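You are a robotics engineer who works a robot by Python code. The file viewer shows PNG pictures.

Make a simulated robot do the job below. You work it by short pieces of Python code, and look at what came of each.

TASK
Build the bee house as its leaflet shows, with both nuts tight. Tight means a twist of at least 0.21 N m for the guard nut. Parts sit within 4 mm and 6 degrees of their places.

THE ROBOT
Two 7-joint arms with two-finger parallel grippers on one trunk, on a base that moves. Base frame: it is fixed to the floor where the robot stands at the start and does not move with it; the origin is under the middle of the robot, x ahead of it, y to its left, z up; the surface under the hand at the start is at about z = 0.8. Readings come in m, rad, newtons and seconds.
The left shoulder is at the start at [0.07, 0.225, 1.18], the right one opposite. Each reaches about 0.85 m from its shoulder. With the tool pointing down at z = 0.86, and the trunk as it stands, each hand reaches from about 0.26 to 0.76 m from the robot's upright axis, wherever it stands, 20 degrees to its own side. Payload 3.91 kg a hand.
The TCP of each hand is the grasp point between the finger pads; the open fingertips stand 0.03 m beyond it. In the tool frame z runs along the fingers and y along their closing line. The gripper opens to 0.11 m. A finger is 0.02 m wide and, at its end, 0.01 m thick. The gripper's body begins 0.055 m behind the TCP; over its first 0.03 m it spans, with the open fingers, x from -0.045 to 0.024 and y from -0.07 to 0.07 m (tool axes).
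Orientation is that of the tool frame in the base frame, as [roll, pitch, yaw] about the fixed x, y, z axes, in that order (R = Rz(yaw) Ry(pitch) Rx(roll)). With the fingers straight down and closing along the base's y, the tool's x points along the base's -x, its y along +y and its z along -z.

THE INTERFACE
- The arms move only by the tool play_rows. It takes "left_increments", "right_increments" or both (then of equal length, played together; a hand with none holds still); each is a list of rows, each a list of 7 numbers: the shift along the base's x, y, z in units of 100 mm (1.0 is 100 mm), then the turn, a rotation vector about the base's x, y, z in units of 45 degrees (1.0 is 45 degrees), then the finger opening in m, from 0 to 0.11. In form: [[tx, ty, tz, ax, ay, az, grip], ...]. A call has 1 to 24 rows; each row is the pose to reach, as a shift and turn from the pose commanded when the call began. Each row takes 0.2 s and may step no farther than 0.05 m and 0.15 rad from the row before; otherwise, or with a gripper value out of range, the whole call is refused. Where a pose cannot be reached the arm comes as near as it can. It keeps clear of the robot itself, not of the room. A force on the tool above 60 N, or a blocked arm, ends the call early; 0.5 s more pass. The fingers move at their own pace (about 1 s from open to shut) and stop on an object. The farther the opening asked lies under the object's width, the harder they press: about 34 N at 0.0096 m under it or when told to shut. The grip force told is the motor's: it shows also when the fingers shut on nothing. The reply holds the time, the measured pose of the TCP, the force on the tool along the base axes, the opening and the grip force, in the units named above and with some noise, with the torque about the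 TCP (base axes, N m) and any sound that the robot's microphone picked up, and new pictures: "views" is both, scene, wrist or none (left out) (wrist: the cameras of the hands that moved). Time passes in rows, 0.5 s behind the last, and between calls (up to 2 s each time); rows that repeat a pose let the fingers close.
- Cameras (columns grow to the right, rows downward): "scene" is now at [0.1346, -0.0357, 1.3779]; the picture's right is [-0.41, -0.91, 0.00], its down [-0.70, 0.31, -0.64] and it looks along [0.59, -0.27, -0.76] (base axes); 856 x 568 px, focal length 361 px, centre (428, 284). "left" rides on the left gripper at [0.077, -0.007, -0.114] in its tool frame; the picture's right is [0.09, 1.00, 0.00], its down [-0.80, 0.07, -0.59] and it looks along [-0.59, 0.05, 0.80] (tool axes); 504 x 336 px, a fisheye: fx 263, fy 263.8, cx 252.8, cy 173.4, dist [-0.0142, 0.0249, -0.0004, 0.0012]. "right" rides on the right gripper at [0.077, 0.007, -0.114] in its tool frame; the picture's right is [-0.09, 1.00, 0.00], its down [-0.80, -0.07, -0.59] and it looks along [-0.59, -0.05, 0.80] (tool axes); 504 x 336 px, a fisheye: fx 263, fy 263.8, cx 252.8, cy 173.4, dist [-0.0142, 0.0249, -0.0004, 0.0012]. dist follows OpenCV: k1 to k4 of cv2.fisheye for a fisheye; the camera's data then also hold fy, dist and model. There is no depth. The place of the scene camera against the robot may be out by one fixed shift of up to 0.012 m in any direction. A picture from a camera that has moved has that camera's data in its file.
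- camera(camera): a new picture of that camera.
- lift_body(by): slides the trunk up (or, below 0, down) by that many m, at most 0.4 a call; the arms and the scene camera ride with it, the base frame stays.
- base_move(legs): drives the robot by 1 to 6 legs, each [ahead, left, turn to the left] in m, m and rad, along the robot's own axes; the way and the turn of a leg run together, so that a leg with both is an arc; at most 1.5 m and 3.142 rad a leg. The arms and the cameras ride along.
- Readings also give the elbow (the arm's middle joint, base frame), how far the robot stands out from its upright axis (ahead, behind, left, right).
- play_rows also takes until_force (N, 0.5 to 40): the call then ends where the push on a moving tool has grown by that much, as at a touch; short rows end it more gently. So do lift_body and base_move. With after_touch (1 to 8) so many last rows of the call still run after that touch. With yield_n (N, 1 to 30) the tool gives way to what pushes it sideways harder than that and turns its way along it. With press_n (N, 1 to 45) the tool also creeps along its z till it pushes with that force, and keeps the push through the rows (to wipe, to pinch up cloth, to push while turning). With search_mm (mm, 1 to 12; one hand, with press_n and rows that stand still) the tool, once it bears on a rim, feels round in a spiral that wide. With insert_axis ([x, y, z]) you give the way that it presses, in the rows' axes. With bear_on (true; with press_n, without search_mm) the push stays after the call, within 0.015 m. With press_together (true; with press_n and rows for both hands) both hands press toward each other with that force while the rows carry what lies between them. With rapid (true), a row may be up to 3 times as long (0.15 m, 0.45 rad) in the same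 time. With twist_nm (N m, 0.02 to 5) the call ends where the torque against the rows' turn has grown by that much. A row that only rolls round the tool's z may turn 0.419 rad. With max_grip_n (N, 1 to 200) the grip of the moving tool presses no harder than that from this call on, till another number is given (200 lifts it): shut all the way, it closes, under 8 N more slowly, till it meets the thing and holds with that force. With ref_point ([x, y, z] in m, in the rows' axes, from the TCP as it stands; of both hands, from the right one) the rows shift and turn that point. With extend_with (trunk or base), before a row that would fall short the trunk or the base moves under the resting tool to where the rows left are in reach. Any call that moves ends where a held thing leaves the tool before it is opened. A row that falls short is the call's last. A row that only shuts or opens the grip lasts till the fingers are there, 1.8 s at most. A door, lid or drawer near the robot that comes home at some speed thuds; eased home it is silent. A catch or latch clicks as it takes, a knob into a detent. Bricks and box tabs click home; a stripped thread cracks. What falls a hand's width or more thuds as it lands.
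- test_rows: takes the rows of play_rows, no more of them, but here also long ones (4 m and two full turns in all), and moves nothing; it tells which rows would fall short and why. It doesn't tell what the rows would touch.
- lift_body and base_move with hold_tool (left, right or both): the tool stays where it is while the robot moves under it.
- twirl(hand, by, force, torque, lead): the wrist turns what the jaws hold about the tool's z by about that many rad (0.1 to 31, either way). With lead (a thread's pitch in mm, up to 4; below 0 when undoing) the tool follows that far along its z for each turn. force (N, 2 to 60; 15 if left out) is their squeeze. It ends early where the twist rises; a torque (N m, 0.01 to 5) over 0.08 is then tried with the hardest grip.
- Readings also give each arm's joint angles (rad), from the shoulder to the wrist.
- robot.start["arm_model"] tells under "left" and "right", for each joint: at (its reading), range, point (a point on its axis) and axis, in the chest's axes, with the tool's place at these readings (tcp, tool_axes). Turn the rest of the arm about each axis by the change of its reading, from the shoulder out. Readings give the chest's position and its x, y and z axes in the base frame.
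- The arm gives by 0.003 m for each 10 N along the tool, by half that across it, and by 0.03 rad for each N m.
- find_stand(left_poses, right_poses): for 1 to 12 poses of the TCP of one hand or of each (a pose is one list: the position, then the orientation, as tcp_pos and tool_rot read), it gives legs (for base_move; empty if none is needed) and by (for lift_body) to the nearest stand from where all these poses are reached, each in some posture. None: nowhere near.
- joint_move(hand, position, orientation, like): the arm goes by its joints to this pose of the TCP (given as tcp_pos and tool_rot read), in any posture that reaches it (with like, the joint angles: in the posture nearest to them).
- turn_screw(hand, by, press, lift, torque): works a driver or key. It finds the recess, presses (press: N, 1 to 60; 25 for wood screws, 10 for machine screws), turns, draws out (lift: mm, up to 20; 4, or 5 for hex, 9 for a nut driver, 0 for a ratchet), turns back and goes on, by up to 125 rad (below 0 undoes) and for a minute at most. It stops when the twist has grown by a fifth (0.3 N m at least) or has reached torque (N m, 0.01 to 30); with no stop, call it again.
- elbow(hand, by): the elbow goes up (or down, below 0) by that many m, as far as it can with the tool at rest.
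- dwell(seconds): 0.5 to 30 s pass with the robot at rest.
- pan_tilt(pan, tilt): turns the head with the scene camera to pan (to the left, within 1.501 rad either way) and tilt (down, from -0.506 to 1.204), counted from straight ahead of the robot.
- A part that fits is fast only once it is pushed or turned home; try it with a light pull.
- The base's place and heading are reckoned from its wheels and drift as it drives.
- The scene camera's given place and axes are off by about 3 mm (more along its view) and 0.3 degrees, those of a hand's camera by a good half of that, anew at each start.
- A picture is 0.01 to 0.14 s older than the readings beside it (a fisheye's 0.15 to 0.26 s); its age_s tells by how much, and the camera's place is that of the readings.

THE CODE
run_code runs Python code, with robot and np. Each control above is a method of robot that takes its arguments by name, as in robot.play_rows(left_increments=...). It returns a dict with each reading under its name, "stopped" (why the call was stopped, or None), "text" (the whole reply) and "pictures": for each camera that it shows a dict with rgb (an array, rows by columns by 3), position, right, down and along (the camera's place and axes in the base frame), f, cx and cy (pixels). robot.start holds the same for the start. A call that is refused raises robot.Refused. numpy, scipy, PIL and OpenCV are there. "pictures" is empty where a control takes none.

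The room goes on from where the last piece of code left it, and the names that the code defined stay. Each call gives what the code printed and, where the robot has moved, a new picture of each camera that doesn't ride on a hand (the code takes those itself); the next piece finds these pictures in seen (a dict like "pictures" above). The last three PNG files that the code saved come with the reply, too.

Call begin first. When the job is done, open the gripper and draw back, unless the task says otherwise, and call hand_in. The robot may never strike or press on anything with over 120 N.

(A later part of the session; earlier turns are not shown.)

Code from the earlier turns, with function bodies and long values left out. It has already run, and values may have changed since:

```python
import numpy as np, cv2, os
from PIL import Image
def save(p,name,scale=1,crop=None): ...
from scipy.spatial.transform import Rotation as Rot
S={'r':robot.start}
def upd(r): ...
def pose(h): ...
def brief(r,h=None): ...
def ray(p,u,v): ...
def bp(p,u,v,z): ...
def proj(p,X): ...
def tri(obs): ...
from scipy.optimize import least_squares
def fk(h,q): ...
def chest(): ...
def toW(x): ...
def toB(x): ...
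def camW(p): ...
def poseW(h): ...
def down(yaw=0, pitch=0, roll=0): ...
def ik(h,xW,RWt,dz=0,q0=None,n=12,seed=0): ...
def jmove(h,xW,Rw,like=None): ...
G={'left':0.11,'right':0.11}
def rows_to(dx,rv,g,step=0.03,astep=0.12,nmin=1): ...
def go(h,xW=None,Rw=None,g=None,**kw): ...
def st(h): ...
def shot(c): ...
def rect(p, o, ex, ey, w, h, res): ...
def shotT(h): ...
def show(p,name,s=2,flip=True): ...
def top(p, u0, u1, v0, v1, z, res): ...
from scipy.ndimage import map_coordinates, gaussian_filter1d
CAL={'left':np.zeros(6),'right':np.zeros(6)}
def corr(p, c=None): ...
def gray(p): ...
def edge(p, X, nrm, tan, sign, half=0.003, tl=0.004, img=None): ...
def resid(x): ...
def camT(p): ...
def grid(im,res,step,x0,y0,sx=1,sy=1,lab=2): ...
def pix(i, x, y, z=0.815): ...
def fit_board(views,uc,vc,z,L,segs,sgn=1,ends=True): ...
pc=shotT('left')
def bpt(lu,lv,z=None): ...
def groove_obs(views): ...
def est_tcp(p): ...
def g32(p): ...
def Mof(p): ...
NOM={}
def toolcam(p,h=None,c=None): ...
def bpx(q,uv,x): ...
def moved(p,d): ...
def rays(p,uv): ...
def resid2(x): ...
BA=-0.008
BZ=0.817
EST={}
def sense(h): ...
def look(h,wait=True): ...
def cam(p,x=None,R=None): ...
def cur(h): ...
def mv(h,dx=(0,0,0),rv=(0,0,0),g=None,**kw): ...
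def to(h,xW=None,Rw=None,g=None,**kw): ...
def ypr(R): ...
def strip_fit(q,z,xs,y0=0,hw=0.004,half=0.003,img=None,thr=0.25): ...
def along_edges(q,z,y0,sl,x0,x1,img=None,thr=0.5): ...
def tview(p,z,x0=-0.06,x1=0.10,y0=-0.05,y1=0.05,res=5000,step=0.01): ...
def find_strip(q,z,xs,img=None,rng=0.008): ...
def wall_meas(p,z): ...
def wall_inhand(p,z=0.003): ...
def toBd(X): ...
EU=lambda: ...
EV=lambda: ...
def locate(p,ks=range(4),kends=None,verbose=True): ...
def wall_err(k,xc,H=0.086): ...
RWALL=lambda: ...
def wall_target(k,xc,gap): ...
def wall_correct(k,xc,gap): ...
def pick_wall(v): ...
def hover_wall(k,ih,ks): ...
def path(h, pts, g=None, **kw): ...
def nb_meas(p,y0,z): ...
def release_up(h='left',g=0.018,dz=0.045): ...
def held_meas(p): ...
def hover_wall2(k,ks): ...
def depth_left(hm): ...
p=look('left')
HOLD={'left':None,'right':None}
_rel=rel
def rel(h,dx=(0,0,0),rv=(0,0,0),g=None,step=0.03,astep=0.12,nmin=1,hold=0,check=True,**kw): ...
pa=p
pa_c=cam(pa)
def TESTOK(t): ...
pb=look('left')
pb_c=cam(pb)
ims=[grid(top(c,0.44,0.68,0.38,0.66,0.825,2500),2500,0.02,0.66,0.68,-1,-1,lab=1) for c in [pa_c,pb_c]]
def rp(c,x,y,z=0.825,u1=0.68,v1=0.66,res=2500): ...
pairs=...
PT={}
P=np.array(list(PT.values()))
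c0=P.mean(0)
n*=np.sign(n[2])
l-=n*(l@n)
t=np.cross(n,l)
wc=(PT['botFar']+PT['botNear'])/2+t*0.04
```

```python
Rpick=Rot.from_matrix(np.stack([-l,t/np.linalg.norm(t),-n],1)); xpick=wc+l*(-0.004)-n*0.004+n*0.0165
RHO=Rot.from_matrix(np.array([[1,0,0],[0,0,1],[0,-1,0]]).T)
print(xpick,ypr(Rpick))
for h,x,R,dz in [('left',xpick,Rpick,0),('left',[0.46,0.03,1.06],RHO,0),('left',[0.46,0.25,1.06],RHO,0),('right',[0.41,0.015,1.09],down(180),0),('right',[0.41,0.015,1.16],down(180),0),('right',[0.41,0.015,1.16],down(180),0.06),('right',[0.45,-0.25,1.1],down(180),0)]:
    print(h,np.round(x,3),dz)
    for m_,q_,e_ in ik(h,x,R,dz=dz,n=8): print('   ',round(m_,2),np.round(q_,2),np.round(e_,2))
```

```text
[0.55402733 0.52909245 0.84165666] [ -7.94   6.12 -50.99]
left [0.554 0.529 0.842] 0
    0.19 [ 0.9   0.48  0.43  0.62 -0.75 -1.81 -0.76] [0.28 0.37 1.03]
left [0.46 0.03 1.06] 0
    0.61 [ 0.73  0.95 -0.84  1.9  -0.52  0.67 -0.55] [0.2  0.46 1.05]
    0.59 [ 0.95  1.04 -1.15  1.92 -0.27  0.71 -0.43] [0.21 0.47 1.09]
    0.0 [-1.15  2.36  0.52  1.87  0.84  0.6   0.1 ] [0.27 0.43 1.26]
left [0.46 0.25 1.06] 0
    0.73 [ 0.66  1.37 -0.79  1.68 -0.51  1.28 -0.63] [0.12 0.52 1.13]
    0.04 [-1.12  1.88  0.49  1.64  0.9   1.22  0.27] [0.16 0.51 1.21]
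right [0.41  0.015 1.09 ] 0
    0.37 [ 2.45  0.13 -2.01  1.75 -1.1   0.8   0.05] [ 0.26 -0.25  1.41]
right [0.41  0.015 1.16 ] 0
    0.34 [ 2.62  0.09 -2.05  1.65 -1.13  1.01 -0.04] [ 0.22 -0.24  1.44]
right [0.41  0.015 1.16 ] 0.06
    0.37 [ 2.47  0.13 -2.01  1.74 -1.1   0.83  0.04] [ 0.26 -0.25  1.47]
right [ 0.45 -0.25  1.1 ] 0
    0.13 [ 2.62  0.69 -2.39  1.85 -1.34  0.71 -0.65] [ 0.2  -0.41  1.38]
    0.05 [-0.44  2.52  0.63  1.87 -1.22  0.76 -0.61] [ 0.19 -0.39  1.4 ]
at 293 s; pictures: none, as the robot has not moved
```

```python
to('left',[0.46,0.47,1.0],down(-53))
r=upd(robot.base_move(legs=[[0.08,0,0]])); EST['left']=None; print(r['text'])
r=upd(robot.pan_tilt(pan=0,tilt=0.95))
for h,x,R,dz in [('left',xpick,Rpick,0),('left',[0.5,0.03,1.06],RHO,0),('right',[0.45,0.015,1.09],down(180),0),('right',[0.45,0.015,1.16],down(180),0),('right',[0.43,0.048,0.885],down(180),0),('right',[0.52,-0.25,1.1],down(180),0)]:
    print(h,np.round(x,3),dz)
    for m_,q_,e_ in ik(h,x,R,dz=dz,n=8): print('   ',round(m_,2),np.round(q_,2),np.round(e_,2))
```

```text
t: 295.8
left_tcp_pos: [0.7211, 0.0922, 0.9987]
left_tool_rot: [3.138, 0.001, 1.913]
left_contact_force: [-0.1, 0.5, -0.4]
left_ft_torque: [0.02, 0.0, -0.02]
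left_grip_width: 0.1099
left_grasp_force: 0.0
left_joint angles: [2.449, 1.14, -2.499, 1.536, -1.478, 0.326, 0.895]
left_elbow: [0.4455, 0.1965, 1.278]
right_tcp_pos: [0.3513, -0.7963, 1.112]
right_tool_rot: [3.14, 0.0, 2.837]
right_contact_force: [0.0, -0.1, -0.7]
right_ft_torque: [-0.03, -0.05, 0.01]
right_grip_width: 0.1101
right_grasp_force: 0.1
right_joint angles: [0.07, 2.251, -0.045, 1.761, -1.461, 0.674, 1.761]
right_elbow: [0.077, -0.68, 1.3735]
trunk travel left (down, up): [-0.678, 0.262]
robot x, y, heading: [0.1367, -0.2209, -0.304]
stands out: [0.525, 0.265, 0.563, 0.556]
chest position: [0.1426, -0.2232, 1.1841]
chest axes: [[0.9546, -0.298, -0.0032], [0.298, 0.9546, -0.0001], [0.0031, -0.0008, 1.0]]
head pan, tilt: [0.801, 0.85]
left [0.554 0.529 0.842] 0
    0.13 [ 1.7   0.93 -2.24  0.94 -1.34  0.39  0.68] [0.34 0.46 1.2 ]
    0.01 [-1.14  2.41  0.16  1.16 -0.77  0.76  1.11] [0.36 0.42 1.26]
    0.01 [ 0.49  0.38  0.47  1.25 -0.04 -2.   -1.44] [0.29 0.34 0.95]
left [0.5  0.03 1.06] 0
    0.47 [ 0.54  0.98 -0.68  2.04 -0.56  0.62 -0.57] [0.25 0.47 1.04]
    0.45 [ 0.89  1.12 -1.14  2.06 -0.23  0.66 -0.43] [0.26 0.49 1.1 ]
    0.06 [-1.1   2.29  0.47  2.03  0.78  0.57 -0.01] [0.33 0.44 1.26]
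right [0.45  0.015 1.09 ] 0
    0.37 [ 2.47  0.18 -1.93  1.89 -1.09  0.78  0.17] [ 0.34 -0.26  1.41]
right [0.45  0.015 1.16 ] 0
    0.33 [ 2.63  0.16 -1.95  1.79 -1.13  0.98  0.08] [ 0.3  -0.26  1.44]
right [0.43  0.048 0.885] 0
    0.4 [ 1.92  0.01 -2.    1.86 -1.07  0.22  0.26] [ 0.43 -0.21  1.28]
right [ 0.52 -0.25  1.1 ] 0
    0.12 [ 2.63  0.72 -2.38  1.9  -1.35  0.69 -0.63] [ 0.27 -0.41  1.38]
    0.07 [-0.42  2.5   0.62  1.92 -1.21  0.76 -0.59] [ 0.26 -0.4   1.4 ]
at 297 s; pictures: scene
```

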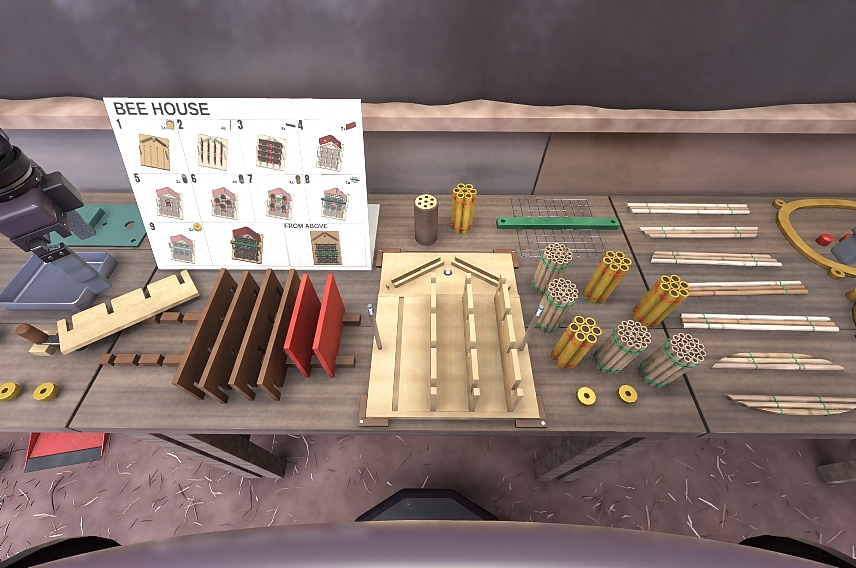

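```python
r=jmove('right',[0.50,-0.22,1.12],down(180),like=[2.6,0.65,-2.3,1.9,-1.3,0.7,-0.55]); st('right')
NOM['right']=(NOM['left'][0]*[1,-1,1],np.diag([1,-1,1.])@NOM['left'][1]@np.diag([-1,1,1.])); EST['right']=None
VR=[]
for x,yaw in [([0.50,-0.04,1.01],180),([0.48,-0.06,1.01],-90),([0.53,-0.01,1.01],180),([0.50,-0.03,1.01],90),([0.47,-0.10,1.01],15)]:
    to('right',x,down(yaw)); st('right'); VR.append(look('right'))
mv('right',g=0.008,hold=7); pcr=look('right'); mv('right',g=0.11,hold=1)
ims=[top(cam(p),0.34,0.72,-0.2,0.12,BZ,1200) for p in VR]
Image.fromarray(np.hstack(ims[:4])).save('a.png'); show(pcr,'b.png',2,False)
print(np.mean([p['R'].inv().apply(p['position']-p['tcp']) for p in VR],0), Rot.from_matrix(np.array([p['R'].as_matrix().T@Mof(p) for p in VR])).mean().as_matrix(), NOM['right'])
```

```text
right W [ 0.5    -0.2208  1.1201] rpy [-3.0000e-02  0.0000e+00 -1.7994e+02] F [-0.3  0.1 -0.2] T [ 0.01  0.01 -0.02] w 0.1101 gf 0.0 q [ 2.71  0.69 -2.33  1.98 -1.35  0.76 -0.53] 
right W [ 0.4989 -0.0378  1.01  ] rpy [ 9.0000e-02 -6.0000e-02  1.7994e+02] F [ 0.9 -0.  -0.4] T [-0.03  0.02  0.01] w 0.1101 gf 0.1 q [ 2.3   0.28 -2.08  1.92 -1.06  0.56  0.03] 
right W [ 0.4789 -0.0596  1.0096] rpy [ -0.21   0.   -89.82] F [ 0.1  1.1 -0.2] T [ 0.02 -0.   -0.03] w 0.1101 gf 0.0 q [ 2.5   0.28 -2.27  2.06 -0.82  0.61 -1.44] 
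right W [ 0.5312 -0.0101  1.0095] rpy [   0.44   -0.34 -179.89] F [-1.3  0.6 -0.5] T [-0.   -0.03 -0.03] w 0.1101 gf 0.1 q [ 2.24  0.17 -2.07  1.73 -1.1   0.59 -0.04] 
right W [ 0.4977 -0.0314  1.0105] rpy [-0.38  0.23 89.59] F [ 0.  -0.4  0.2] T [-0.01 -0.01  0.02] w 0.1101 gf 0.2 q [ 2.2   0.3  -1.96  1.89 -1.2   0.49  1.58] 
right W [ 0.4693 -0.0997  1.0115] rpy [ 0.15 -0.06 14.52] F [ 0.2 -0.2  0.1] T [0. 0. 0.] w 0.1101 gf 0.1 q [ 2.23  0.55 -1.97  2.11 -1.25  0.46  2.84] 
[ 0.07717535  0.00671682 -0.11431252] [[-8.70278428e-02 -8.01789384e-01 -5.91235941e-01]
 [ 9.96205863e-01 -7.01524613e-02 -5.15025329e-02]
 [-1.82472239e-04 -5.93474865e-01  8.04852503e-01]] (array([ 0.07661112,  0.00702791, -0.11561203]), array([[-8.76292353e-02, -8.01337836e-01, -5.91759064e-01],
       [ 9.96153061e-01, -7.07555017e-02, -5.16985244e-02],
       [-4.42225822e-04, -5.94012905e-01,  8.04455389e-01]]))
at 325 s; pictures: scene, a.png, b.png
```

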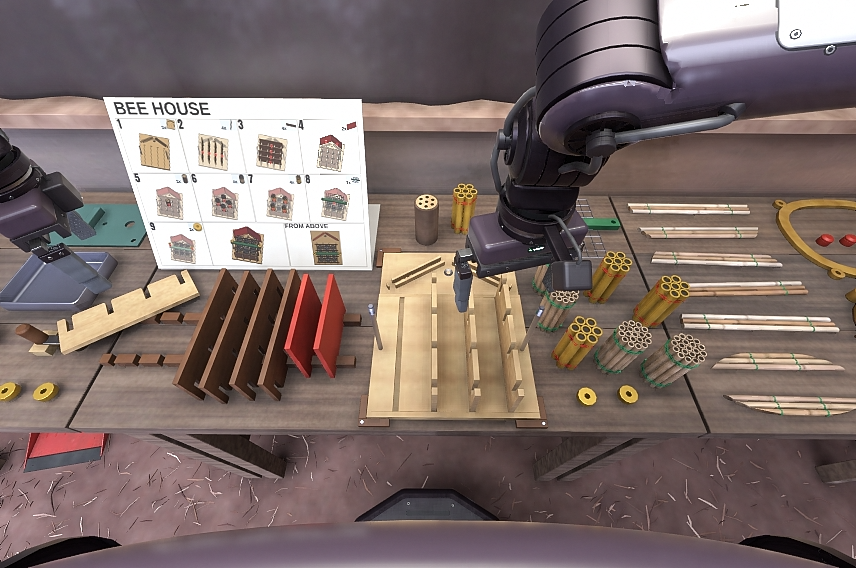

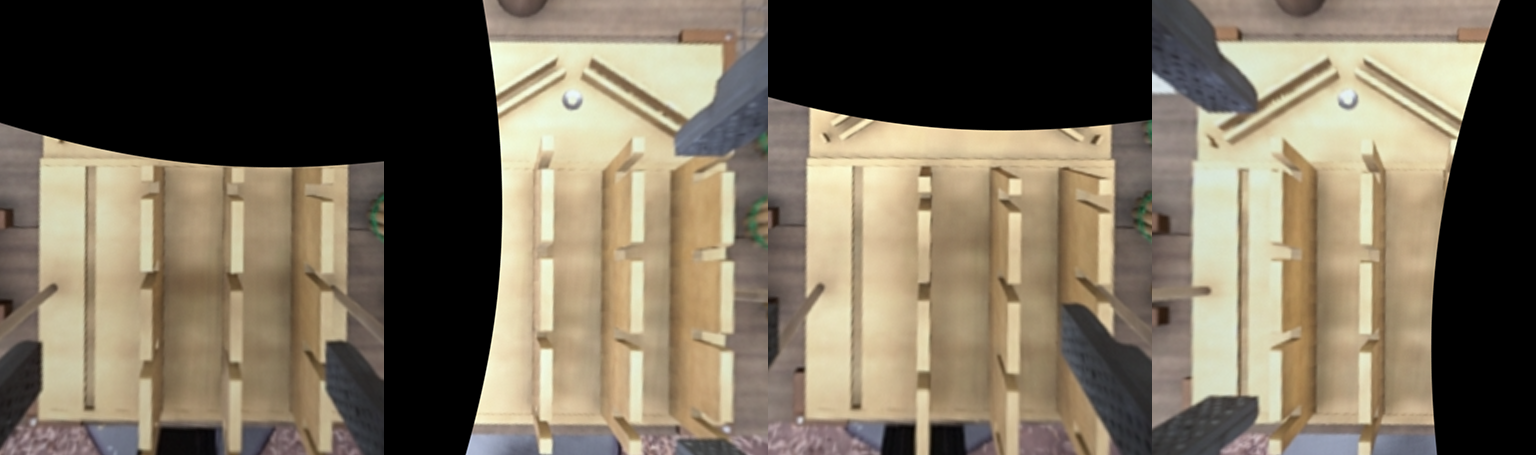

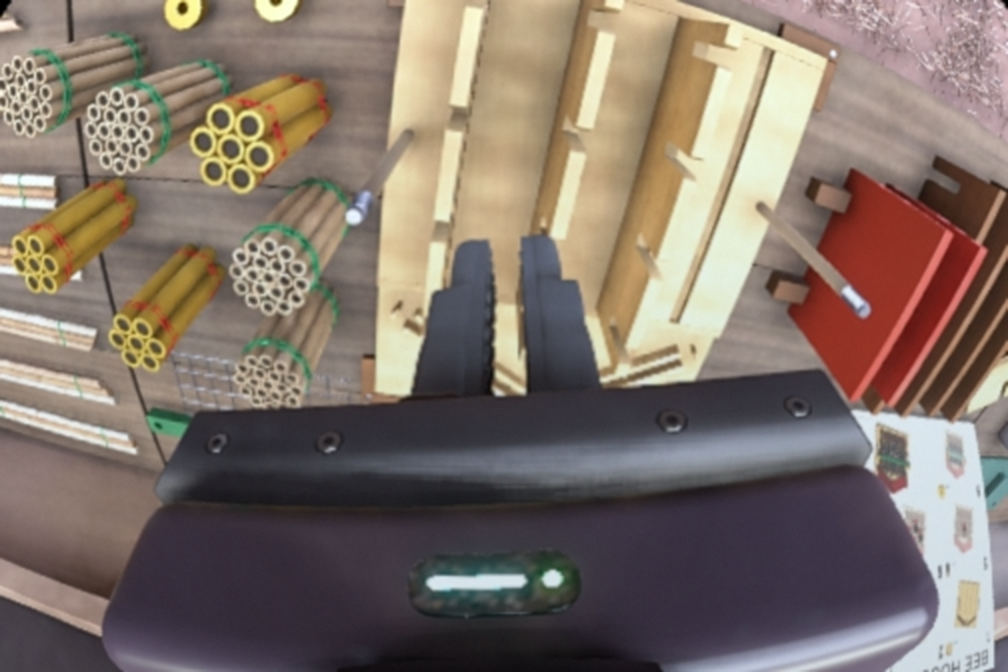

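```python
def blob(p,u,v,r=5):
    g=gray(p); best=None
    # centre of the screw: best point symmetry of the ring edge
    ang=np.linspace(0,2*np.pi,32,endpoint=False)
    for du in np.arange(-2,2.01,0.2):
        for dv in np.arange(-2,2.01,0.2):
            f=lambda rr: map_coordinates(g,[v+dv+rr*np.sin(ang),u+du+rr*np.cos(ang)],order=1)
            sc=(f(r*0.62)-f(r*1.0)).mean()+(f(r*0.62)-f(r*0.15)).mean()
            if best is None or sc>best[0]: best=(sc,u+du,v+dv)
    return np.array(best[1:])
SL=[blob(pc,u/2-0.25,v/2-0.25,r) for u,v,r in [(208,434,6),(339,452,7),(693,470,7),(807,469,6)]]
SR=[blob(pcr,u/2-0.25,v/2-0.25,r) for u,v,r in [(217,443,6),(330,442,7),(672,421,7),(798,407,6)]]
ql=toolcam(pc); SCR=np.array([bpx(ql,a,0.024) for a in SL]); print(np.round(SCR*1000,2))
SCR[:,2]=SCR[:,2].mean(); SCR[:,1]=(SCR[:,1]-SCR[::-1,1])/2
tips=[bpx(ql,proj(ql,edge(ql,[0.01,y,0.025],[0,0,1],[0,1,0],1,half=0.005,tl=0.002)[0])[0],0.01) for y in [-0.009,0.008]]; print(np.round(tips,4))
def fitR(extra=None):
    def f(c):
        q=toolcam(pcr,c=c); return np.r_[(proj(q,SCR)-np.array(SR)).ravel()/0.7,c[:3]/0.003,c[3:]/0.003]
    return least_squares(f,np.zeros(6),x_scale=0.001)
s3=fitR(); CAL['right']=s3.x; print(np.round(s3.x*1000,2),np.round(s3.fun,2))
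qr=toolcam(pcr); fobr=[]
for z,y in [(-0.038,0.018),(-0.03,0.018),(-0.02,0.018),(-0.012,0.018),(0.003,0.0142),(0.009,0.0142),(0.014,0.014)]:
    pair=[edge(qr,[0.01,side*y,z],[0,side,0],[0,0,1],1,half=0.003,tl=0.002) for side in [1,-1]]
    if pair[0] and pair[1]:
        pair=[a[0] for a in pair]; print(z,np.round([(pair[0][1]+pair[1][1])*500,(pair[0][1]-pair[1][1])*1000],2)); fobr.append([proj(qr,a)[0] for a in pair])
tipr=[proj(qr,edge(qr,[0.01,y,0.025],[0,0,1],[0,1,0],1,half=0.005,tl=0.002)[0])[0] for y in [-0.009,0.008]]; print([np.round(bpx(qr,a,0.01),4) for a in tipr])
ims=[grid(top(cam(p),0.36,0.60,-0.14,0.10,0.8915,2500),2500,0.02,0.10,0.60,-1,-1,lab=1) for p in VR]
Image.fromarray(np.vstack([np.hstack(ims[:2]),np.hstack(ims[3:5])])).save('a.png')
```

```text
[[ 24.   -45.08 -69.38]
 [ 24.   -24.72 -69.37]
 [ 24.    24.55 -69.14]
 [ 24.    44.84 -69.13]]
[[ 0.01   -0.009   0.0247]
 [ 0.01    0.008   0.0243]]
[-1.03  3.18 -2.79 -0.28 -0.14 -0.23] [-0.12 -0.12  0.08  0.29 -0.09 -0.02  0.09 -0.07 -0.34  1.06 -0.93 -0.09
 -0.05 -0.08]
-0.038 [-0.25 36.9 ]
-0.03 [-0.3 37. ]
-0.02 [-0.35 36.5 ]
-0.012 [-0.3 37. ]
0.009 [-0.15 29.5 ]
0.014 [-0.2 29.4]
[array([ 0.01  , -0.009 ,  0.0255]), array([0.01  , 0.008 , 0.0258])]
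at 325 s; pictures: a.png
```

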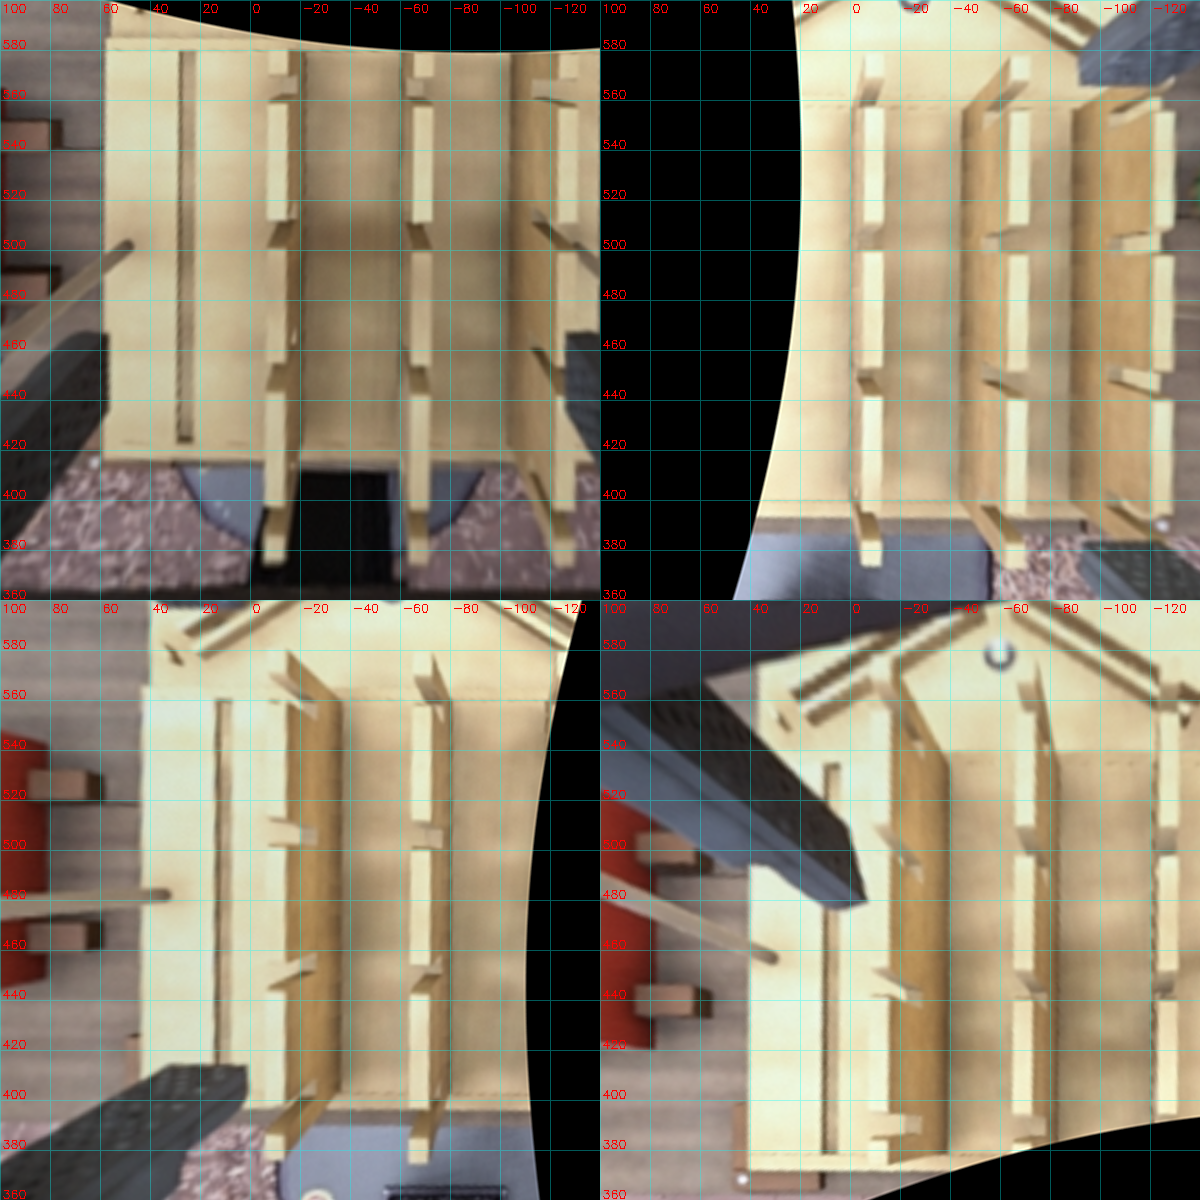

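```python
to('right',[0.5,-0.15,1.06],down(95)); to('right',[0.5,-0.2,1.1],down(180)); st('right')
look('left'); to('left',xpick+n*0.10,Rpick); to('left',xpick+n*0.06,Rpick); st('left'); p=look('left')
Image.fromarray(tview(p,0.06+0.0125,x0=-0.12,x1=0.1,y0=-0.08,y1=0.08,res=4000)).save('a.png')
```

```text
right W [ 0.5005 -0.2007  1.101 ] rpy [-1.5000e-01 -1.7000e-01 -1.7971e+02] F [ 0.3 -0.2 -0.2] T [0.01 0.03 0.  ] w 0.1093 gf 0.1 q [ 2.68  0.65 -2.33  2.01 -1.26  0.75 -0.44] 
left W [0.5652 0.528  0.901 ] rpy [ -7.88   6.13 -50.97] F [-0.1 -0.3  0.3] T [ 0.03  0.02 -0.01] w 0.1099 gf 0.1 q [ 1.98  0.88 -2.53  1.04 -1.33  0.56  0.73]
at 335 s; pictures: scene, a.png
```

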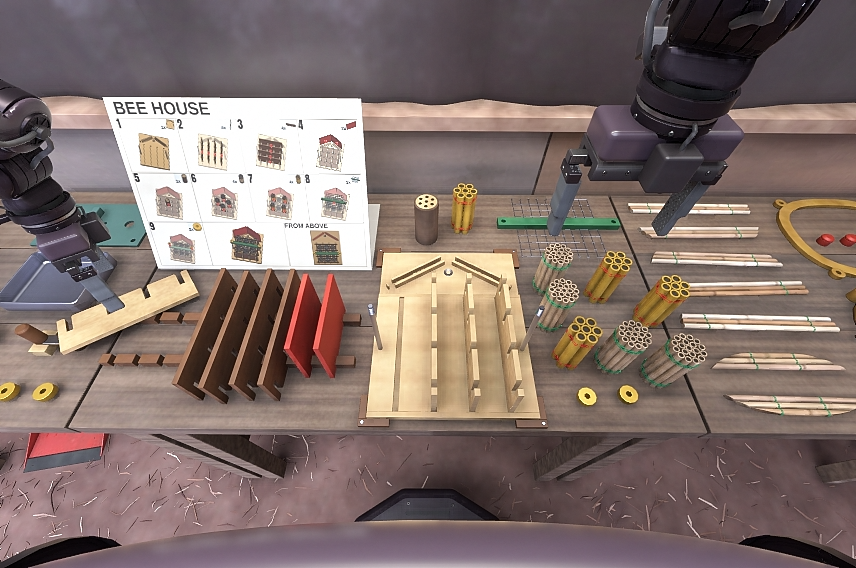

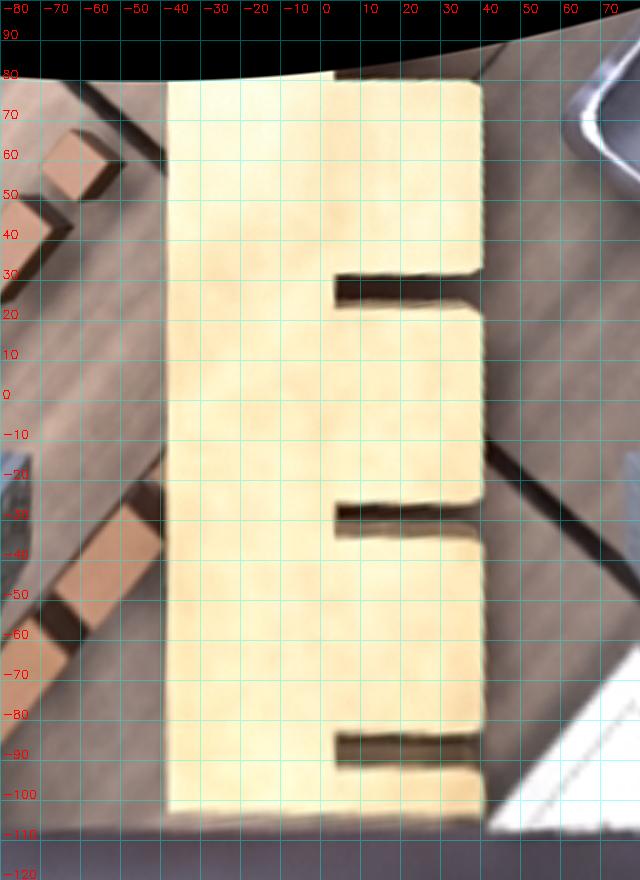

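```python
R=p['Re']; mv('left',R.apply([0.002,0.0014,0.03]),g=0.10,hold=2)
r=mv('left',R.apply([0,0,0.031]),step=0.003,until_force=3); st('left'); assert not r['stopped']
r=mv('left',g=0.068,hold=4,max_grip_n=200); st('left')
r=mv('left',g=0.0,hold=3); st('left'); HOLD['left']=r['left_grip_width']
r=mv('left',[0,0,0.04],step=0.005,until_force=8); st('left')
p=look('left'); Image.fromarray(tview(p,0.013,x0=-0.06,x1=0.1,y0=-0.08,y1=0.08,res=4000)).save('a.png')
```

```text
left W [0.5525 0.5319 0.8422] rpy [ -8.06   6.13 -50.97] F [-0.3  0.9  0. ] T [ 0.05 -0.    0.  ] w 0.1 gf 0.0 q [ 1.78  0.94 -2.36  1.01 -1.28  0.44  0.73] 
left W [0.5528 0.5319 0.8419] rpy [ -8.06   6.13 -50.97] F [ 0.5 -0.  -0.3] T [-0.05 -0.01 -0.04] w 0.0789 gf 34.0 q [ 1.78  0.94 -2.36  1.   -1.28  0.44  0.73] 
left W [0.5527 0.532  0.8419] rpy [ -8.06   6.13 -50.97] F [-0.  -0.9  1. ] T [-0.03 -0.02 -0.03] w 0.0789 gf 33.9 q [ 1.78  0.94 -2.36  1.   -1.28  0.44  0.73] 
left W [0.5544 0.5305 0.8806] rpy [ -8.06   6.13 -50.97] F [-0.5 -0.8 -0.4] T [-0.01  0.01  0.01] w 0.0789 gf 34.4 q [ 1.87  0.96 -2.35  1.03 -1.38  0.43  0.7 ]
at 343 s; pictures: scene, a.png
```

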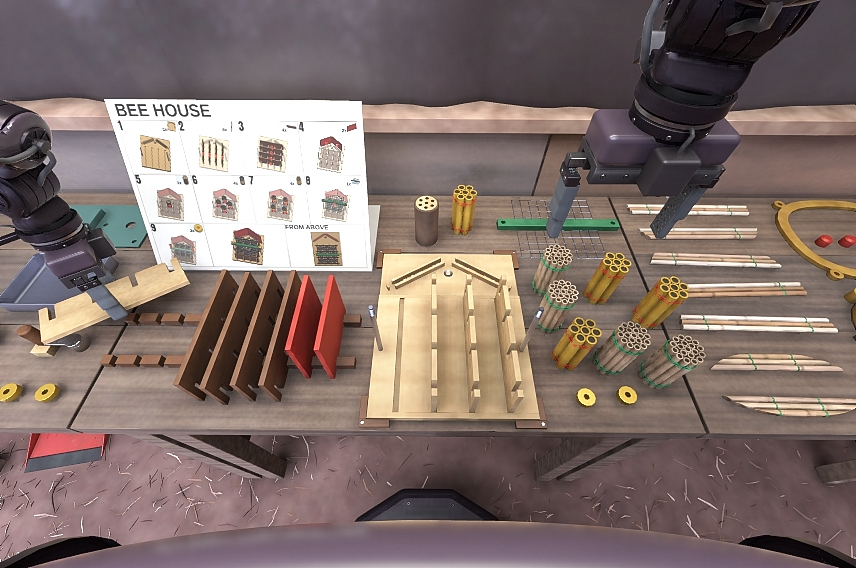

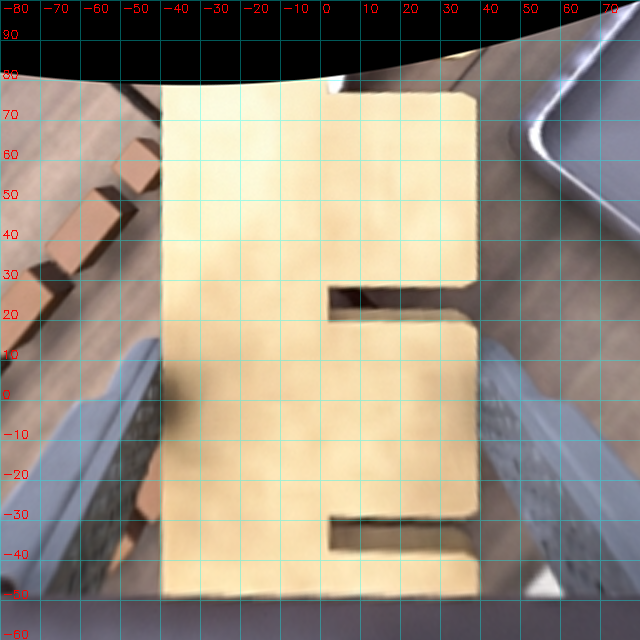

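```python
to('left',[0.545,0.50,0.93],down(-53),step=0.015,astep=0.06); st('left')
to('left',[0.53,0.40,0.99],down(-110),step=0.02,astep=0.08); st('left')
to('left',[0.52,0.33,1.02],down(-180),step=0.02,astep=0.08); st('left')
to('left',[0.51,0.24,1.06],Rot.from_euler('x',-45,degrees=True)*down(180),step=0.02,astep=0.06); st('left')
to('left',[0.50,0.15,1.06],RHO,step=0.02,astep=0.06); st('left'); print(toW(S['r']['left_elbow']))
p=look('left'); Image.fromarray(tview(p,0.014,x0=-0.06,x1=0.1,y0=-0.08,y1=0.08,res=4000)).save('a.png')
```

```text
left W [0.5445 0.5001 0.9298] rpy [ -0.09   0.   -52.8 ] F [-0.6 -0.2  0.3] T [ 0.    0.   -0.01] w 0.0789 gf 34.9 q [ 2.11  1.22 -2.26  1.42 -1.41  0.2   0.81] 
left W [0.5284 0.4011 0.9907] rpy [   0.21   -0.17 -109.76] F [-0.1  0.4 -0.2] T [ 0.04 -0.02 -0.02] w 0.0789 gf 34.2 q [ 2.38  1.15 -2.36  1.75 -1.48  0.29  0.15] 
left W [0.5206 0.3299 1.0203] rpy [ 2.6000e-01 -1.1000e-01  1.7989e+02] F [ 0.6 -0.9  0. ] T [-0.02 -0.01  0.03] w 0.0789 gf 34.4 q [ 2.47  1.02 -2.37  1.91 -1.44  0.41 -0.84] 
left W [0.5092 0.2407 1.0594] rpy [ 4.5350e+01 -1.1000e-01 -1.7994e+02] F [-0.5  0.2 -1.1] T [-0.01 -0.03  0.01] w 0.0789 gf 34.1 q [ 2.35  1.36 -2.18  1.94 -1.1   0.83 -0.75] 
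left W [0.4997 0.15   1.0595] rpy [  90.45   -0.4  -179.94] F [ 0.2 -0.   0. ] T [ 0.03 -0.01  0.02] w 0.0789 gf 33.8 q [ 1.78  1.42 -2.19  2.02  0.18  0.99 -0.25] 
[0.21021819 0.51865283 1.1879    ]
at 359 s; pictures: scene, a.png
```

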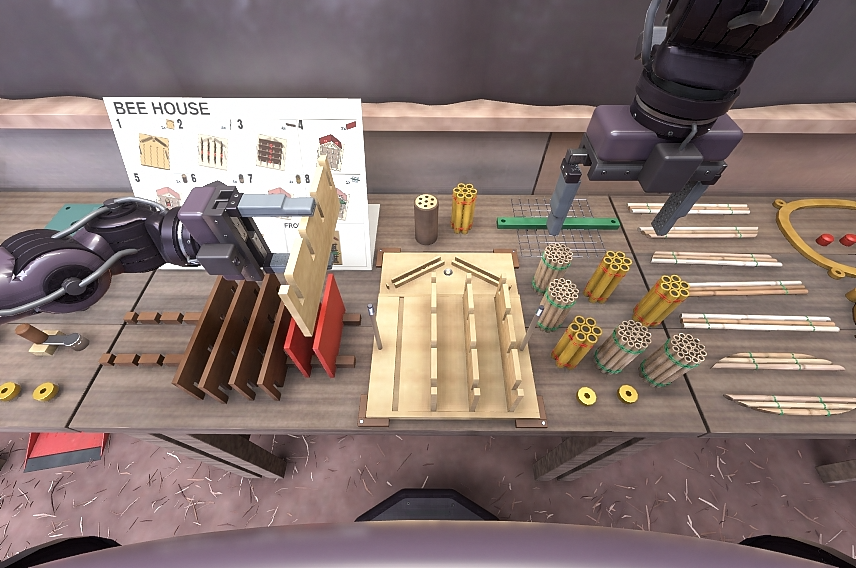

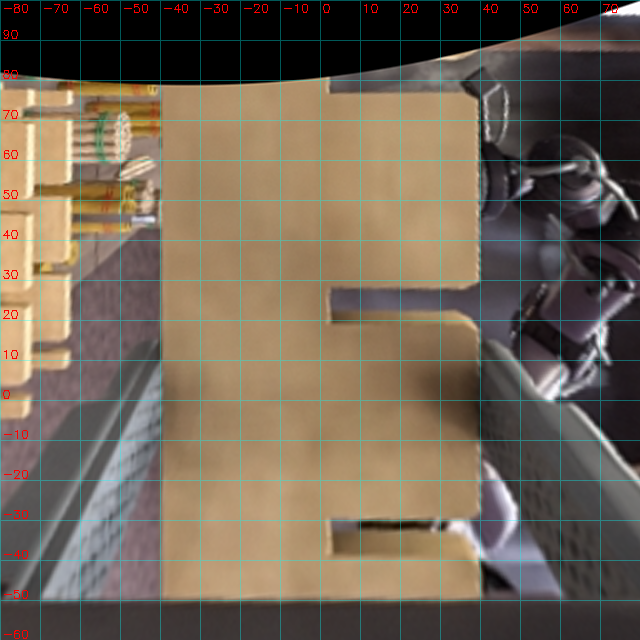

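```python
to('left',[0.51,0.04,1.05],RHO,step=0.02); pl=look('left'); to('left',[0.51,0.04,1.05],RHO,hold=1); pl=look('left'); st('left'); print(pl['xe'],pl['Re'].as_matrix().round(3))
look('right'); to('right',[0.455,-0.08,1.15],down(180),g=0.05); to('right',[0.455,0.022,1.14],down(180),step=0.015); st('right')
p=look('right'); print(p['xe']); Image.fromarray(tview(p,0.05,x0=-0.06,x1=0.1,y0=-0.06,y1=0.06,res=5000)).save('a.png'); show(p,'b.png',2,False)
```

```text
left W [0.5087 0.0404 1.0493] rpy [ 8.9870e+01  6.0000e-02 -1.7966e+02] F [0.  0.  0.5] T [ 0.02 -0.    0.  ] w 0.0789 gf 34.1 q [ 1.64  1.12 -2.1   2.04  0.29  0.68 -0.23] 
[0.50985019 0.03969303 1.04987955] [[ 1.    -0.001  0.007]
 [ 0.007 -0.001 -1.   ]
 [ 0.001  1.    -0.001]]
right W [0.4551 0.0238 1.139 ] rpy [-3.0000e-02  1.7000e-01  1.7983e+02] F [-0.4  0.3 -0.2] T [ 0.02  0.01 -0.01] w 0.0498 gf 0.1 q [ 2.56  0.16 -1.9   1.81 -1.17  0.9   0.11] 
[0.45511699 0.02261053 1.13939538]
at 367 s; pictures: scene, a.png, b.png
```

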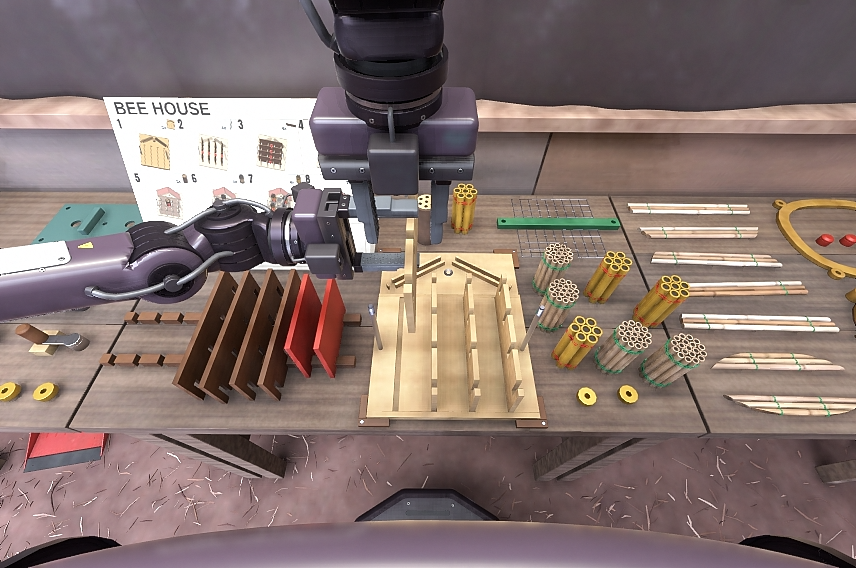

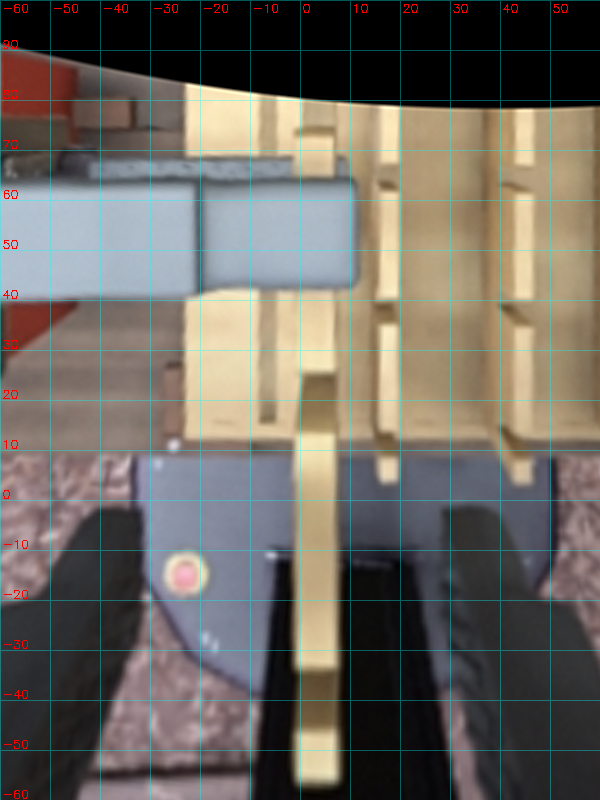

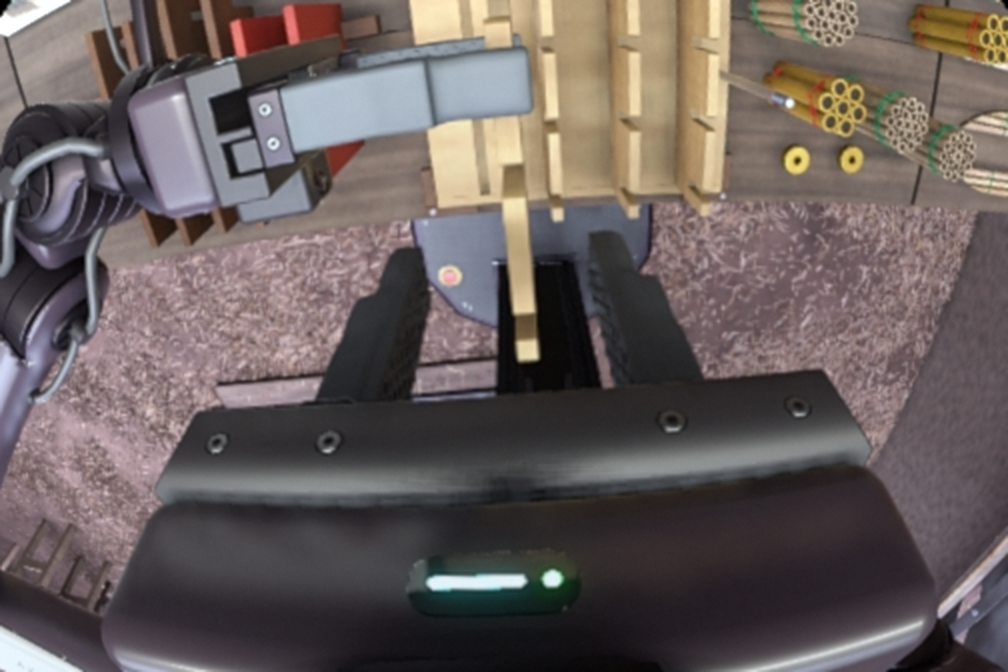

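```python
q=toolcam(p); f=strip_fit(q,0.046,np.r_[np.arange(-0.026,0.012,0.005),0.031,0.036],0.003); print(f)
mv('right',p['Re'].apply([0,f[0],0]),[0,0,-f[1]],g=0.026,hold=3)
p=look('right'); q=toolcam(p); f=strip_fit(q,0.046,np.r_[np.arange(-0.026,0.012,0.005),0.031,0.036],0.0); print(f, along_edges(q,0.046,f[0],f[1],-0.06,0.04,thr=2))
mv('right',p['Re'].apply([0,f[0],0]),hold=1)
r=mv('right',[0,0,-0.052],step=0.005,until_force=3); st('right'); assert not r['stopped']
r=mv('right',g=0.0,hold=5); st('right'); st('left'); HOLD['right']=r['right_grip_width']
p=look('right'); show(p,'b.png',2,False)
```

```text
(np.float64(0.0030832142857142846), np.float64(-0.00785714285714282), np.float64(0.008299999999999984), 8, np.float64(4.355825327732307e-05))
(np.float64(0.00022095238095238057), np.float64(-0.00047619047619046226), np.float64(0.008374999999999987), 8, np.float64(0.00013908716006604658)) [(np.float64(-53.3), np.float64(6.6)), (np.float64(-43.2), np.float64(-4.9)), (np.float64(-31.2), np.float64(5.3)), (np.float64(15.0), np.float64(-3.4)), (np.float64(26.6), np.float64(6.0))]
right W [0.4538 0.0189 1.0881] rpy [ 1.5000e-01  0.0000e+00 -1.7977e+02] F [ 0.  -0.8  0.4] T [ 0.   -0.01  0.02] w 0.0256 gf 0.0 q [ 2.47  0.18 -1.92  1.89 -1.1   0.77  0.18] 
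right W [0.454  0.0191 1.088 ] rpy [   0.38    0.   -179.89] F [ 1.3 -0.   0.3] T [-0.15 -0.03 -0.04] w 0.0074 gf 34.3 q [ 2.47  0.17 -1.92  1.89 -1.1   0.78  0.18] 
left W [0.5102 0.041  1.0492] rpy [ 8.959e+01  6.000e-02 -1.796e+02] F [0.4 0.4 0.8] T [ 0.17 -0.02  0.01] w 0.0789 gf 33.8 q [ 1.65  1.12 -2.1   2.04  0.28  0.68 -0.23]
at 374 s; pictures: scene, b.png
```

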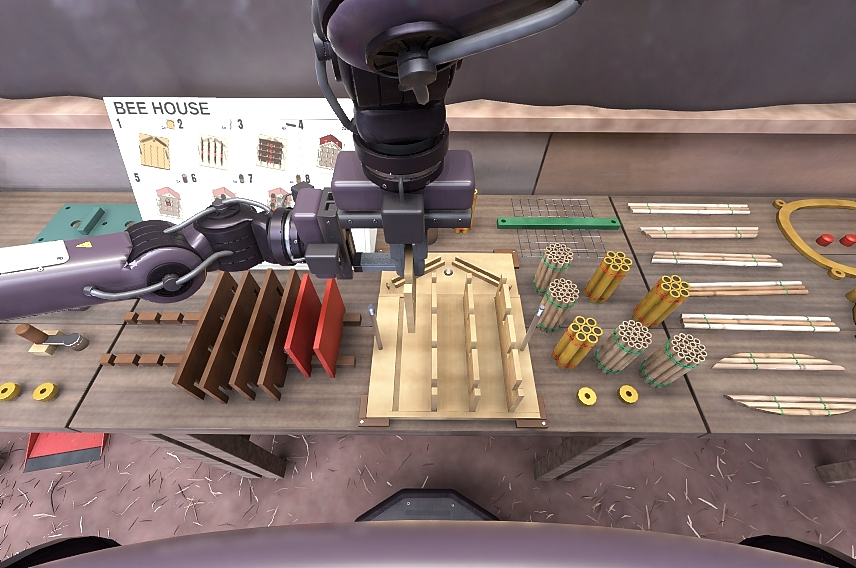

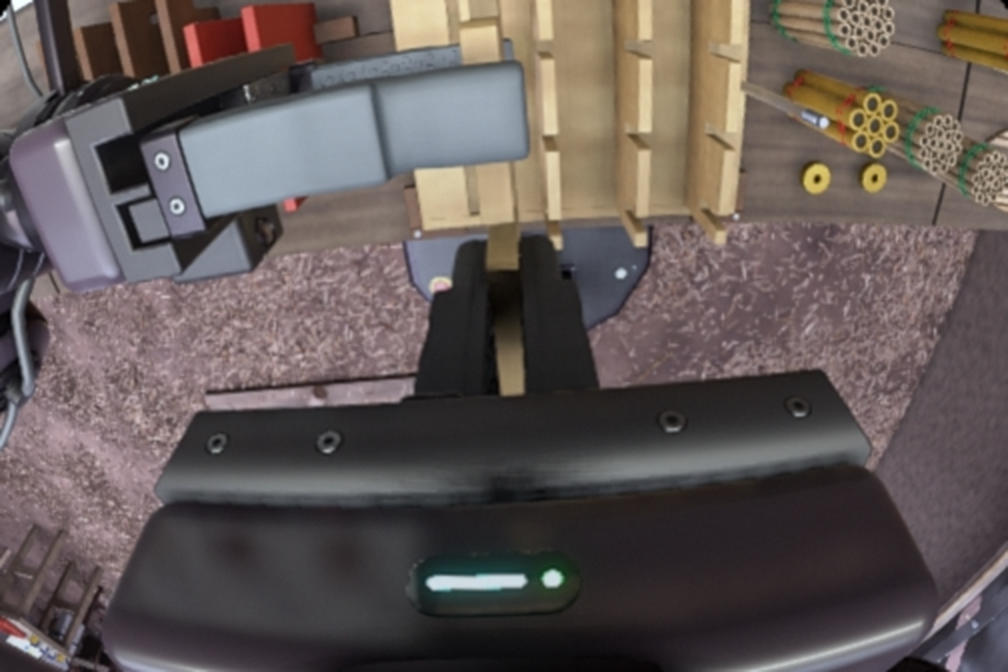

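```python
HOLD['left']=None
mv('left',g=0.098,hold=5); st('left'); st('right')
r=mv('left',[0,0.06,0],step=0.006,until_force=3); st('left'); assert not r['stopped']
to('left',[0.51,0.30,1.06],Rot.from_euler('x',-45,degrees=True)*down(180),g=0.11); to('left',[0.50,0.33,1.02],down(180)); st('left')
p=look('right'); q=toolcam(p); st('right')
f=strip_fit(q,-0.006,np.arange(0.032,0.07,0.004),0.0); print(f, along_edges(q,-0.006,0,0,0.0,0.08,thr=1.5))
Image.fromarray(tview(p,-0.006,x0=-0.04,x1=0.1,y0=-0.04,y1=0.04,res=5000)).save('a.png')
```

```text
left W [0.5104 0.0411 1.0494] rpy [ 8.970e+01 -6.000e-02 -1.796e+02] F [0.3 0.6 0.6] T [0.04 0.   0.01] w 0.0979 gf 0.0 q [ 1.65  1.12 -2.1   2.04  0.28  0.68 -0.23] 
right W [0.454  0.0191 1.0878] rpy [ 9.0000e-02  6.0000e-02 -1.7971e+02] F [-0.5 -0.4  0. ] T [-0.    0.07  0.  ] w 0.0074 gf 34.3 q [ 2.47  0.17 -1.92  1.89 -1.1   0.78  0.18] 
left W [0.5109 0.1012 1.0497] rpy [ 8.970e+01  6.000e-02 -1.796e+02] F [-0.4 -0.   0.2] T [0.02 0.03 0.02] w 0.0979 gf 0.0 q [ 1.76  1.27 -2.2   2.03  0.26  0.84 -0.23] 
left W [0.5007 0.3308 1.0203] rpy [-3.0000e-02 -3.4000e-01  1.7994e+02] F [-0.8 -0.6  0.2] T [0.03 0.03 0.02] w 0.1098 gf 0.1 q [ 2.54  1.06 -2.4   1.98 -1.47  0.41 -0.82] 
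right W [0.4539 0.0192 1.0878] rpy [ 9.0000e-02 -6.0000e-02 -1.7971e+02] F [-0.3  0.2 -0.8] T [ 0.03  0.03 -0.02] w 0.0074 gf 33.6 q [ 2.48  0.17 -1.92  1.89 -1.09  0.79  0.17] 
(np.float64(-0.0003048484848484841), np.float64(-0.0003030303030303039), np.float64(0.007559999999999988), 10, np.float64(2.424621182533027e-05)) [(np.float64(15.6), np.float64(5.8)), (np.float64(27.9), np.float64(6.3)), (np.float64(73.2), np.float64(-6.5)), (np.float64(75.3), np.float64(4.6))]
at 382 s; pictures: scene, a.png
```

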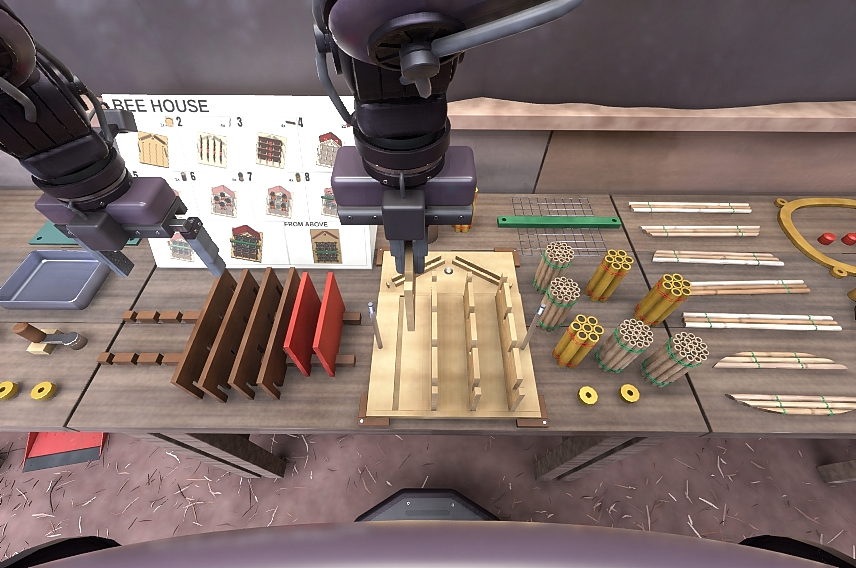

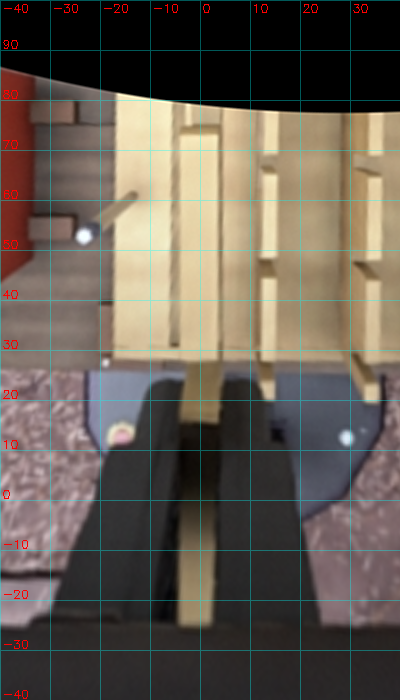

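```python
hm=dict(z=-0.005,c1=73.2,xc=0.0502,y=-0.0003)
def nb2(p,y0,z,c1n):
    q=toolcam(p); xs=np.r_[np.arange(c1n-42,c1n-3,5),np.arange(c1n-100,c1n-61,5)]/1000
    for it in range(2):
        fn=None
        for y in np.arange(y0-0.004,y0+0.0041,0.002):
            f=strip_fit(q,z,xs,y)
            if f and (fn is None or f[3]>fn[3]): fn=f
        ed=along_edges(q,z,fn[0],fn[1],-0.03,0.082,thr=1.5); dn=[e[0] for e in ed if e[1]<0]
        b0=min(dn,key=lambda b:abs(b-c1n+58)); c1=min(dn,key=lambda b:abs(b-c1n))
        z=q['position'][2]+(z-q['position'][2])*58/(c1-b0)
    return dict(y=round(fn[0]+fn[1]*0.05,4),z=round(z,4),c1=c1,yaw=round(fn[1],4),n=fn[3])
to('right',[0.427,0.048,1.04],RWALL()); look('right'); to('right',[0.427,0.048,0.96],RWALL(),step=0.015); look('right')
r=to('right',[0.427,0.048,0.905],RWALL(),step=0.01,until_force=3); st('right'); assert not r['stopped']
def align_wall_r():
  for it in range(6):
    p=look('right'); nb=nb2(p,0.058,p['xe'][2]-0.8915,73); R=p['Re']; H=0.075
    e=(Rot.from_euler('z',-BA)*R*down(180).inv()).as_rotvec()
    du=(hm['c1']-nb['c1'])/1000-e[1]*(H-nb['z']); dv=nb['y']-0.058-hm['y']+e[0]*(H-nb['z']); gap=nb['z']-hm['z']-0.005
    print('du %.2f dv %.2f gap %.2f'%(du*1000,dv*1000,gap*1000),np.round(e*1000,1),nb)
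    if it==5 or (gap<0.0045 and abs(du)<0.0005 and abs(dv)<0.0004 and abs(nb['yaw'])<0.004): break
    dy=-nb['yaw']*0.6 if abs(nb['yaw'])>0.002 else 0
    mv('right',[-du*0.8,-dv*0.8-dy*0.05,-(gap-0.003)],[0,0,dy],hold=1)
  return p
p=align_wall_r(); show(p,'a.png',2,False)
```

```text
right W [0.4248 0.0488 0.9076] rpy [9.0000e-02 0.0000e+00 1.7966e+02] F [-0.5 -0.4 -0.9] T [0.02 0.04 0.03] w 0.0074 gf 34.2 q [ 2.12 -0.03 -2.07  1.94 -0.91  0.34  0.38] 
du -1.80 dv -1.23 gap 16.40 [-2.2 -0.   2. ] {'y': np.float64(0.0566), 'z': np.float64(0.0164), 'c1': np.float64(75.0), 'yaw': np.float64(0.0032), 'n': 16}
du -0.36 dv 0.10 gap 3.10 [-2.8  0.8  3.3] {'y': np.float64(0.058), 'z': np.float64(0.0031), 'c1': np.float64(73.5), 'yaw': np.float64(0.003), 'n': 16}
at 391 s; pictures: scene, a.png
```

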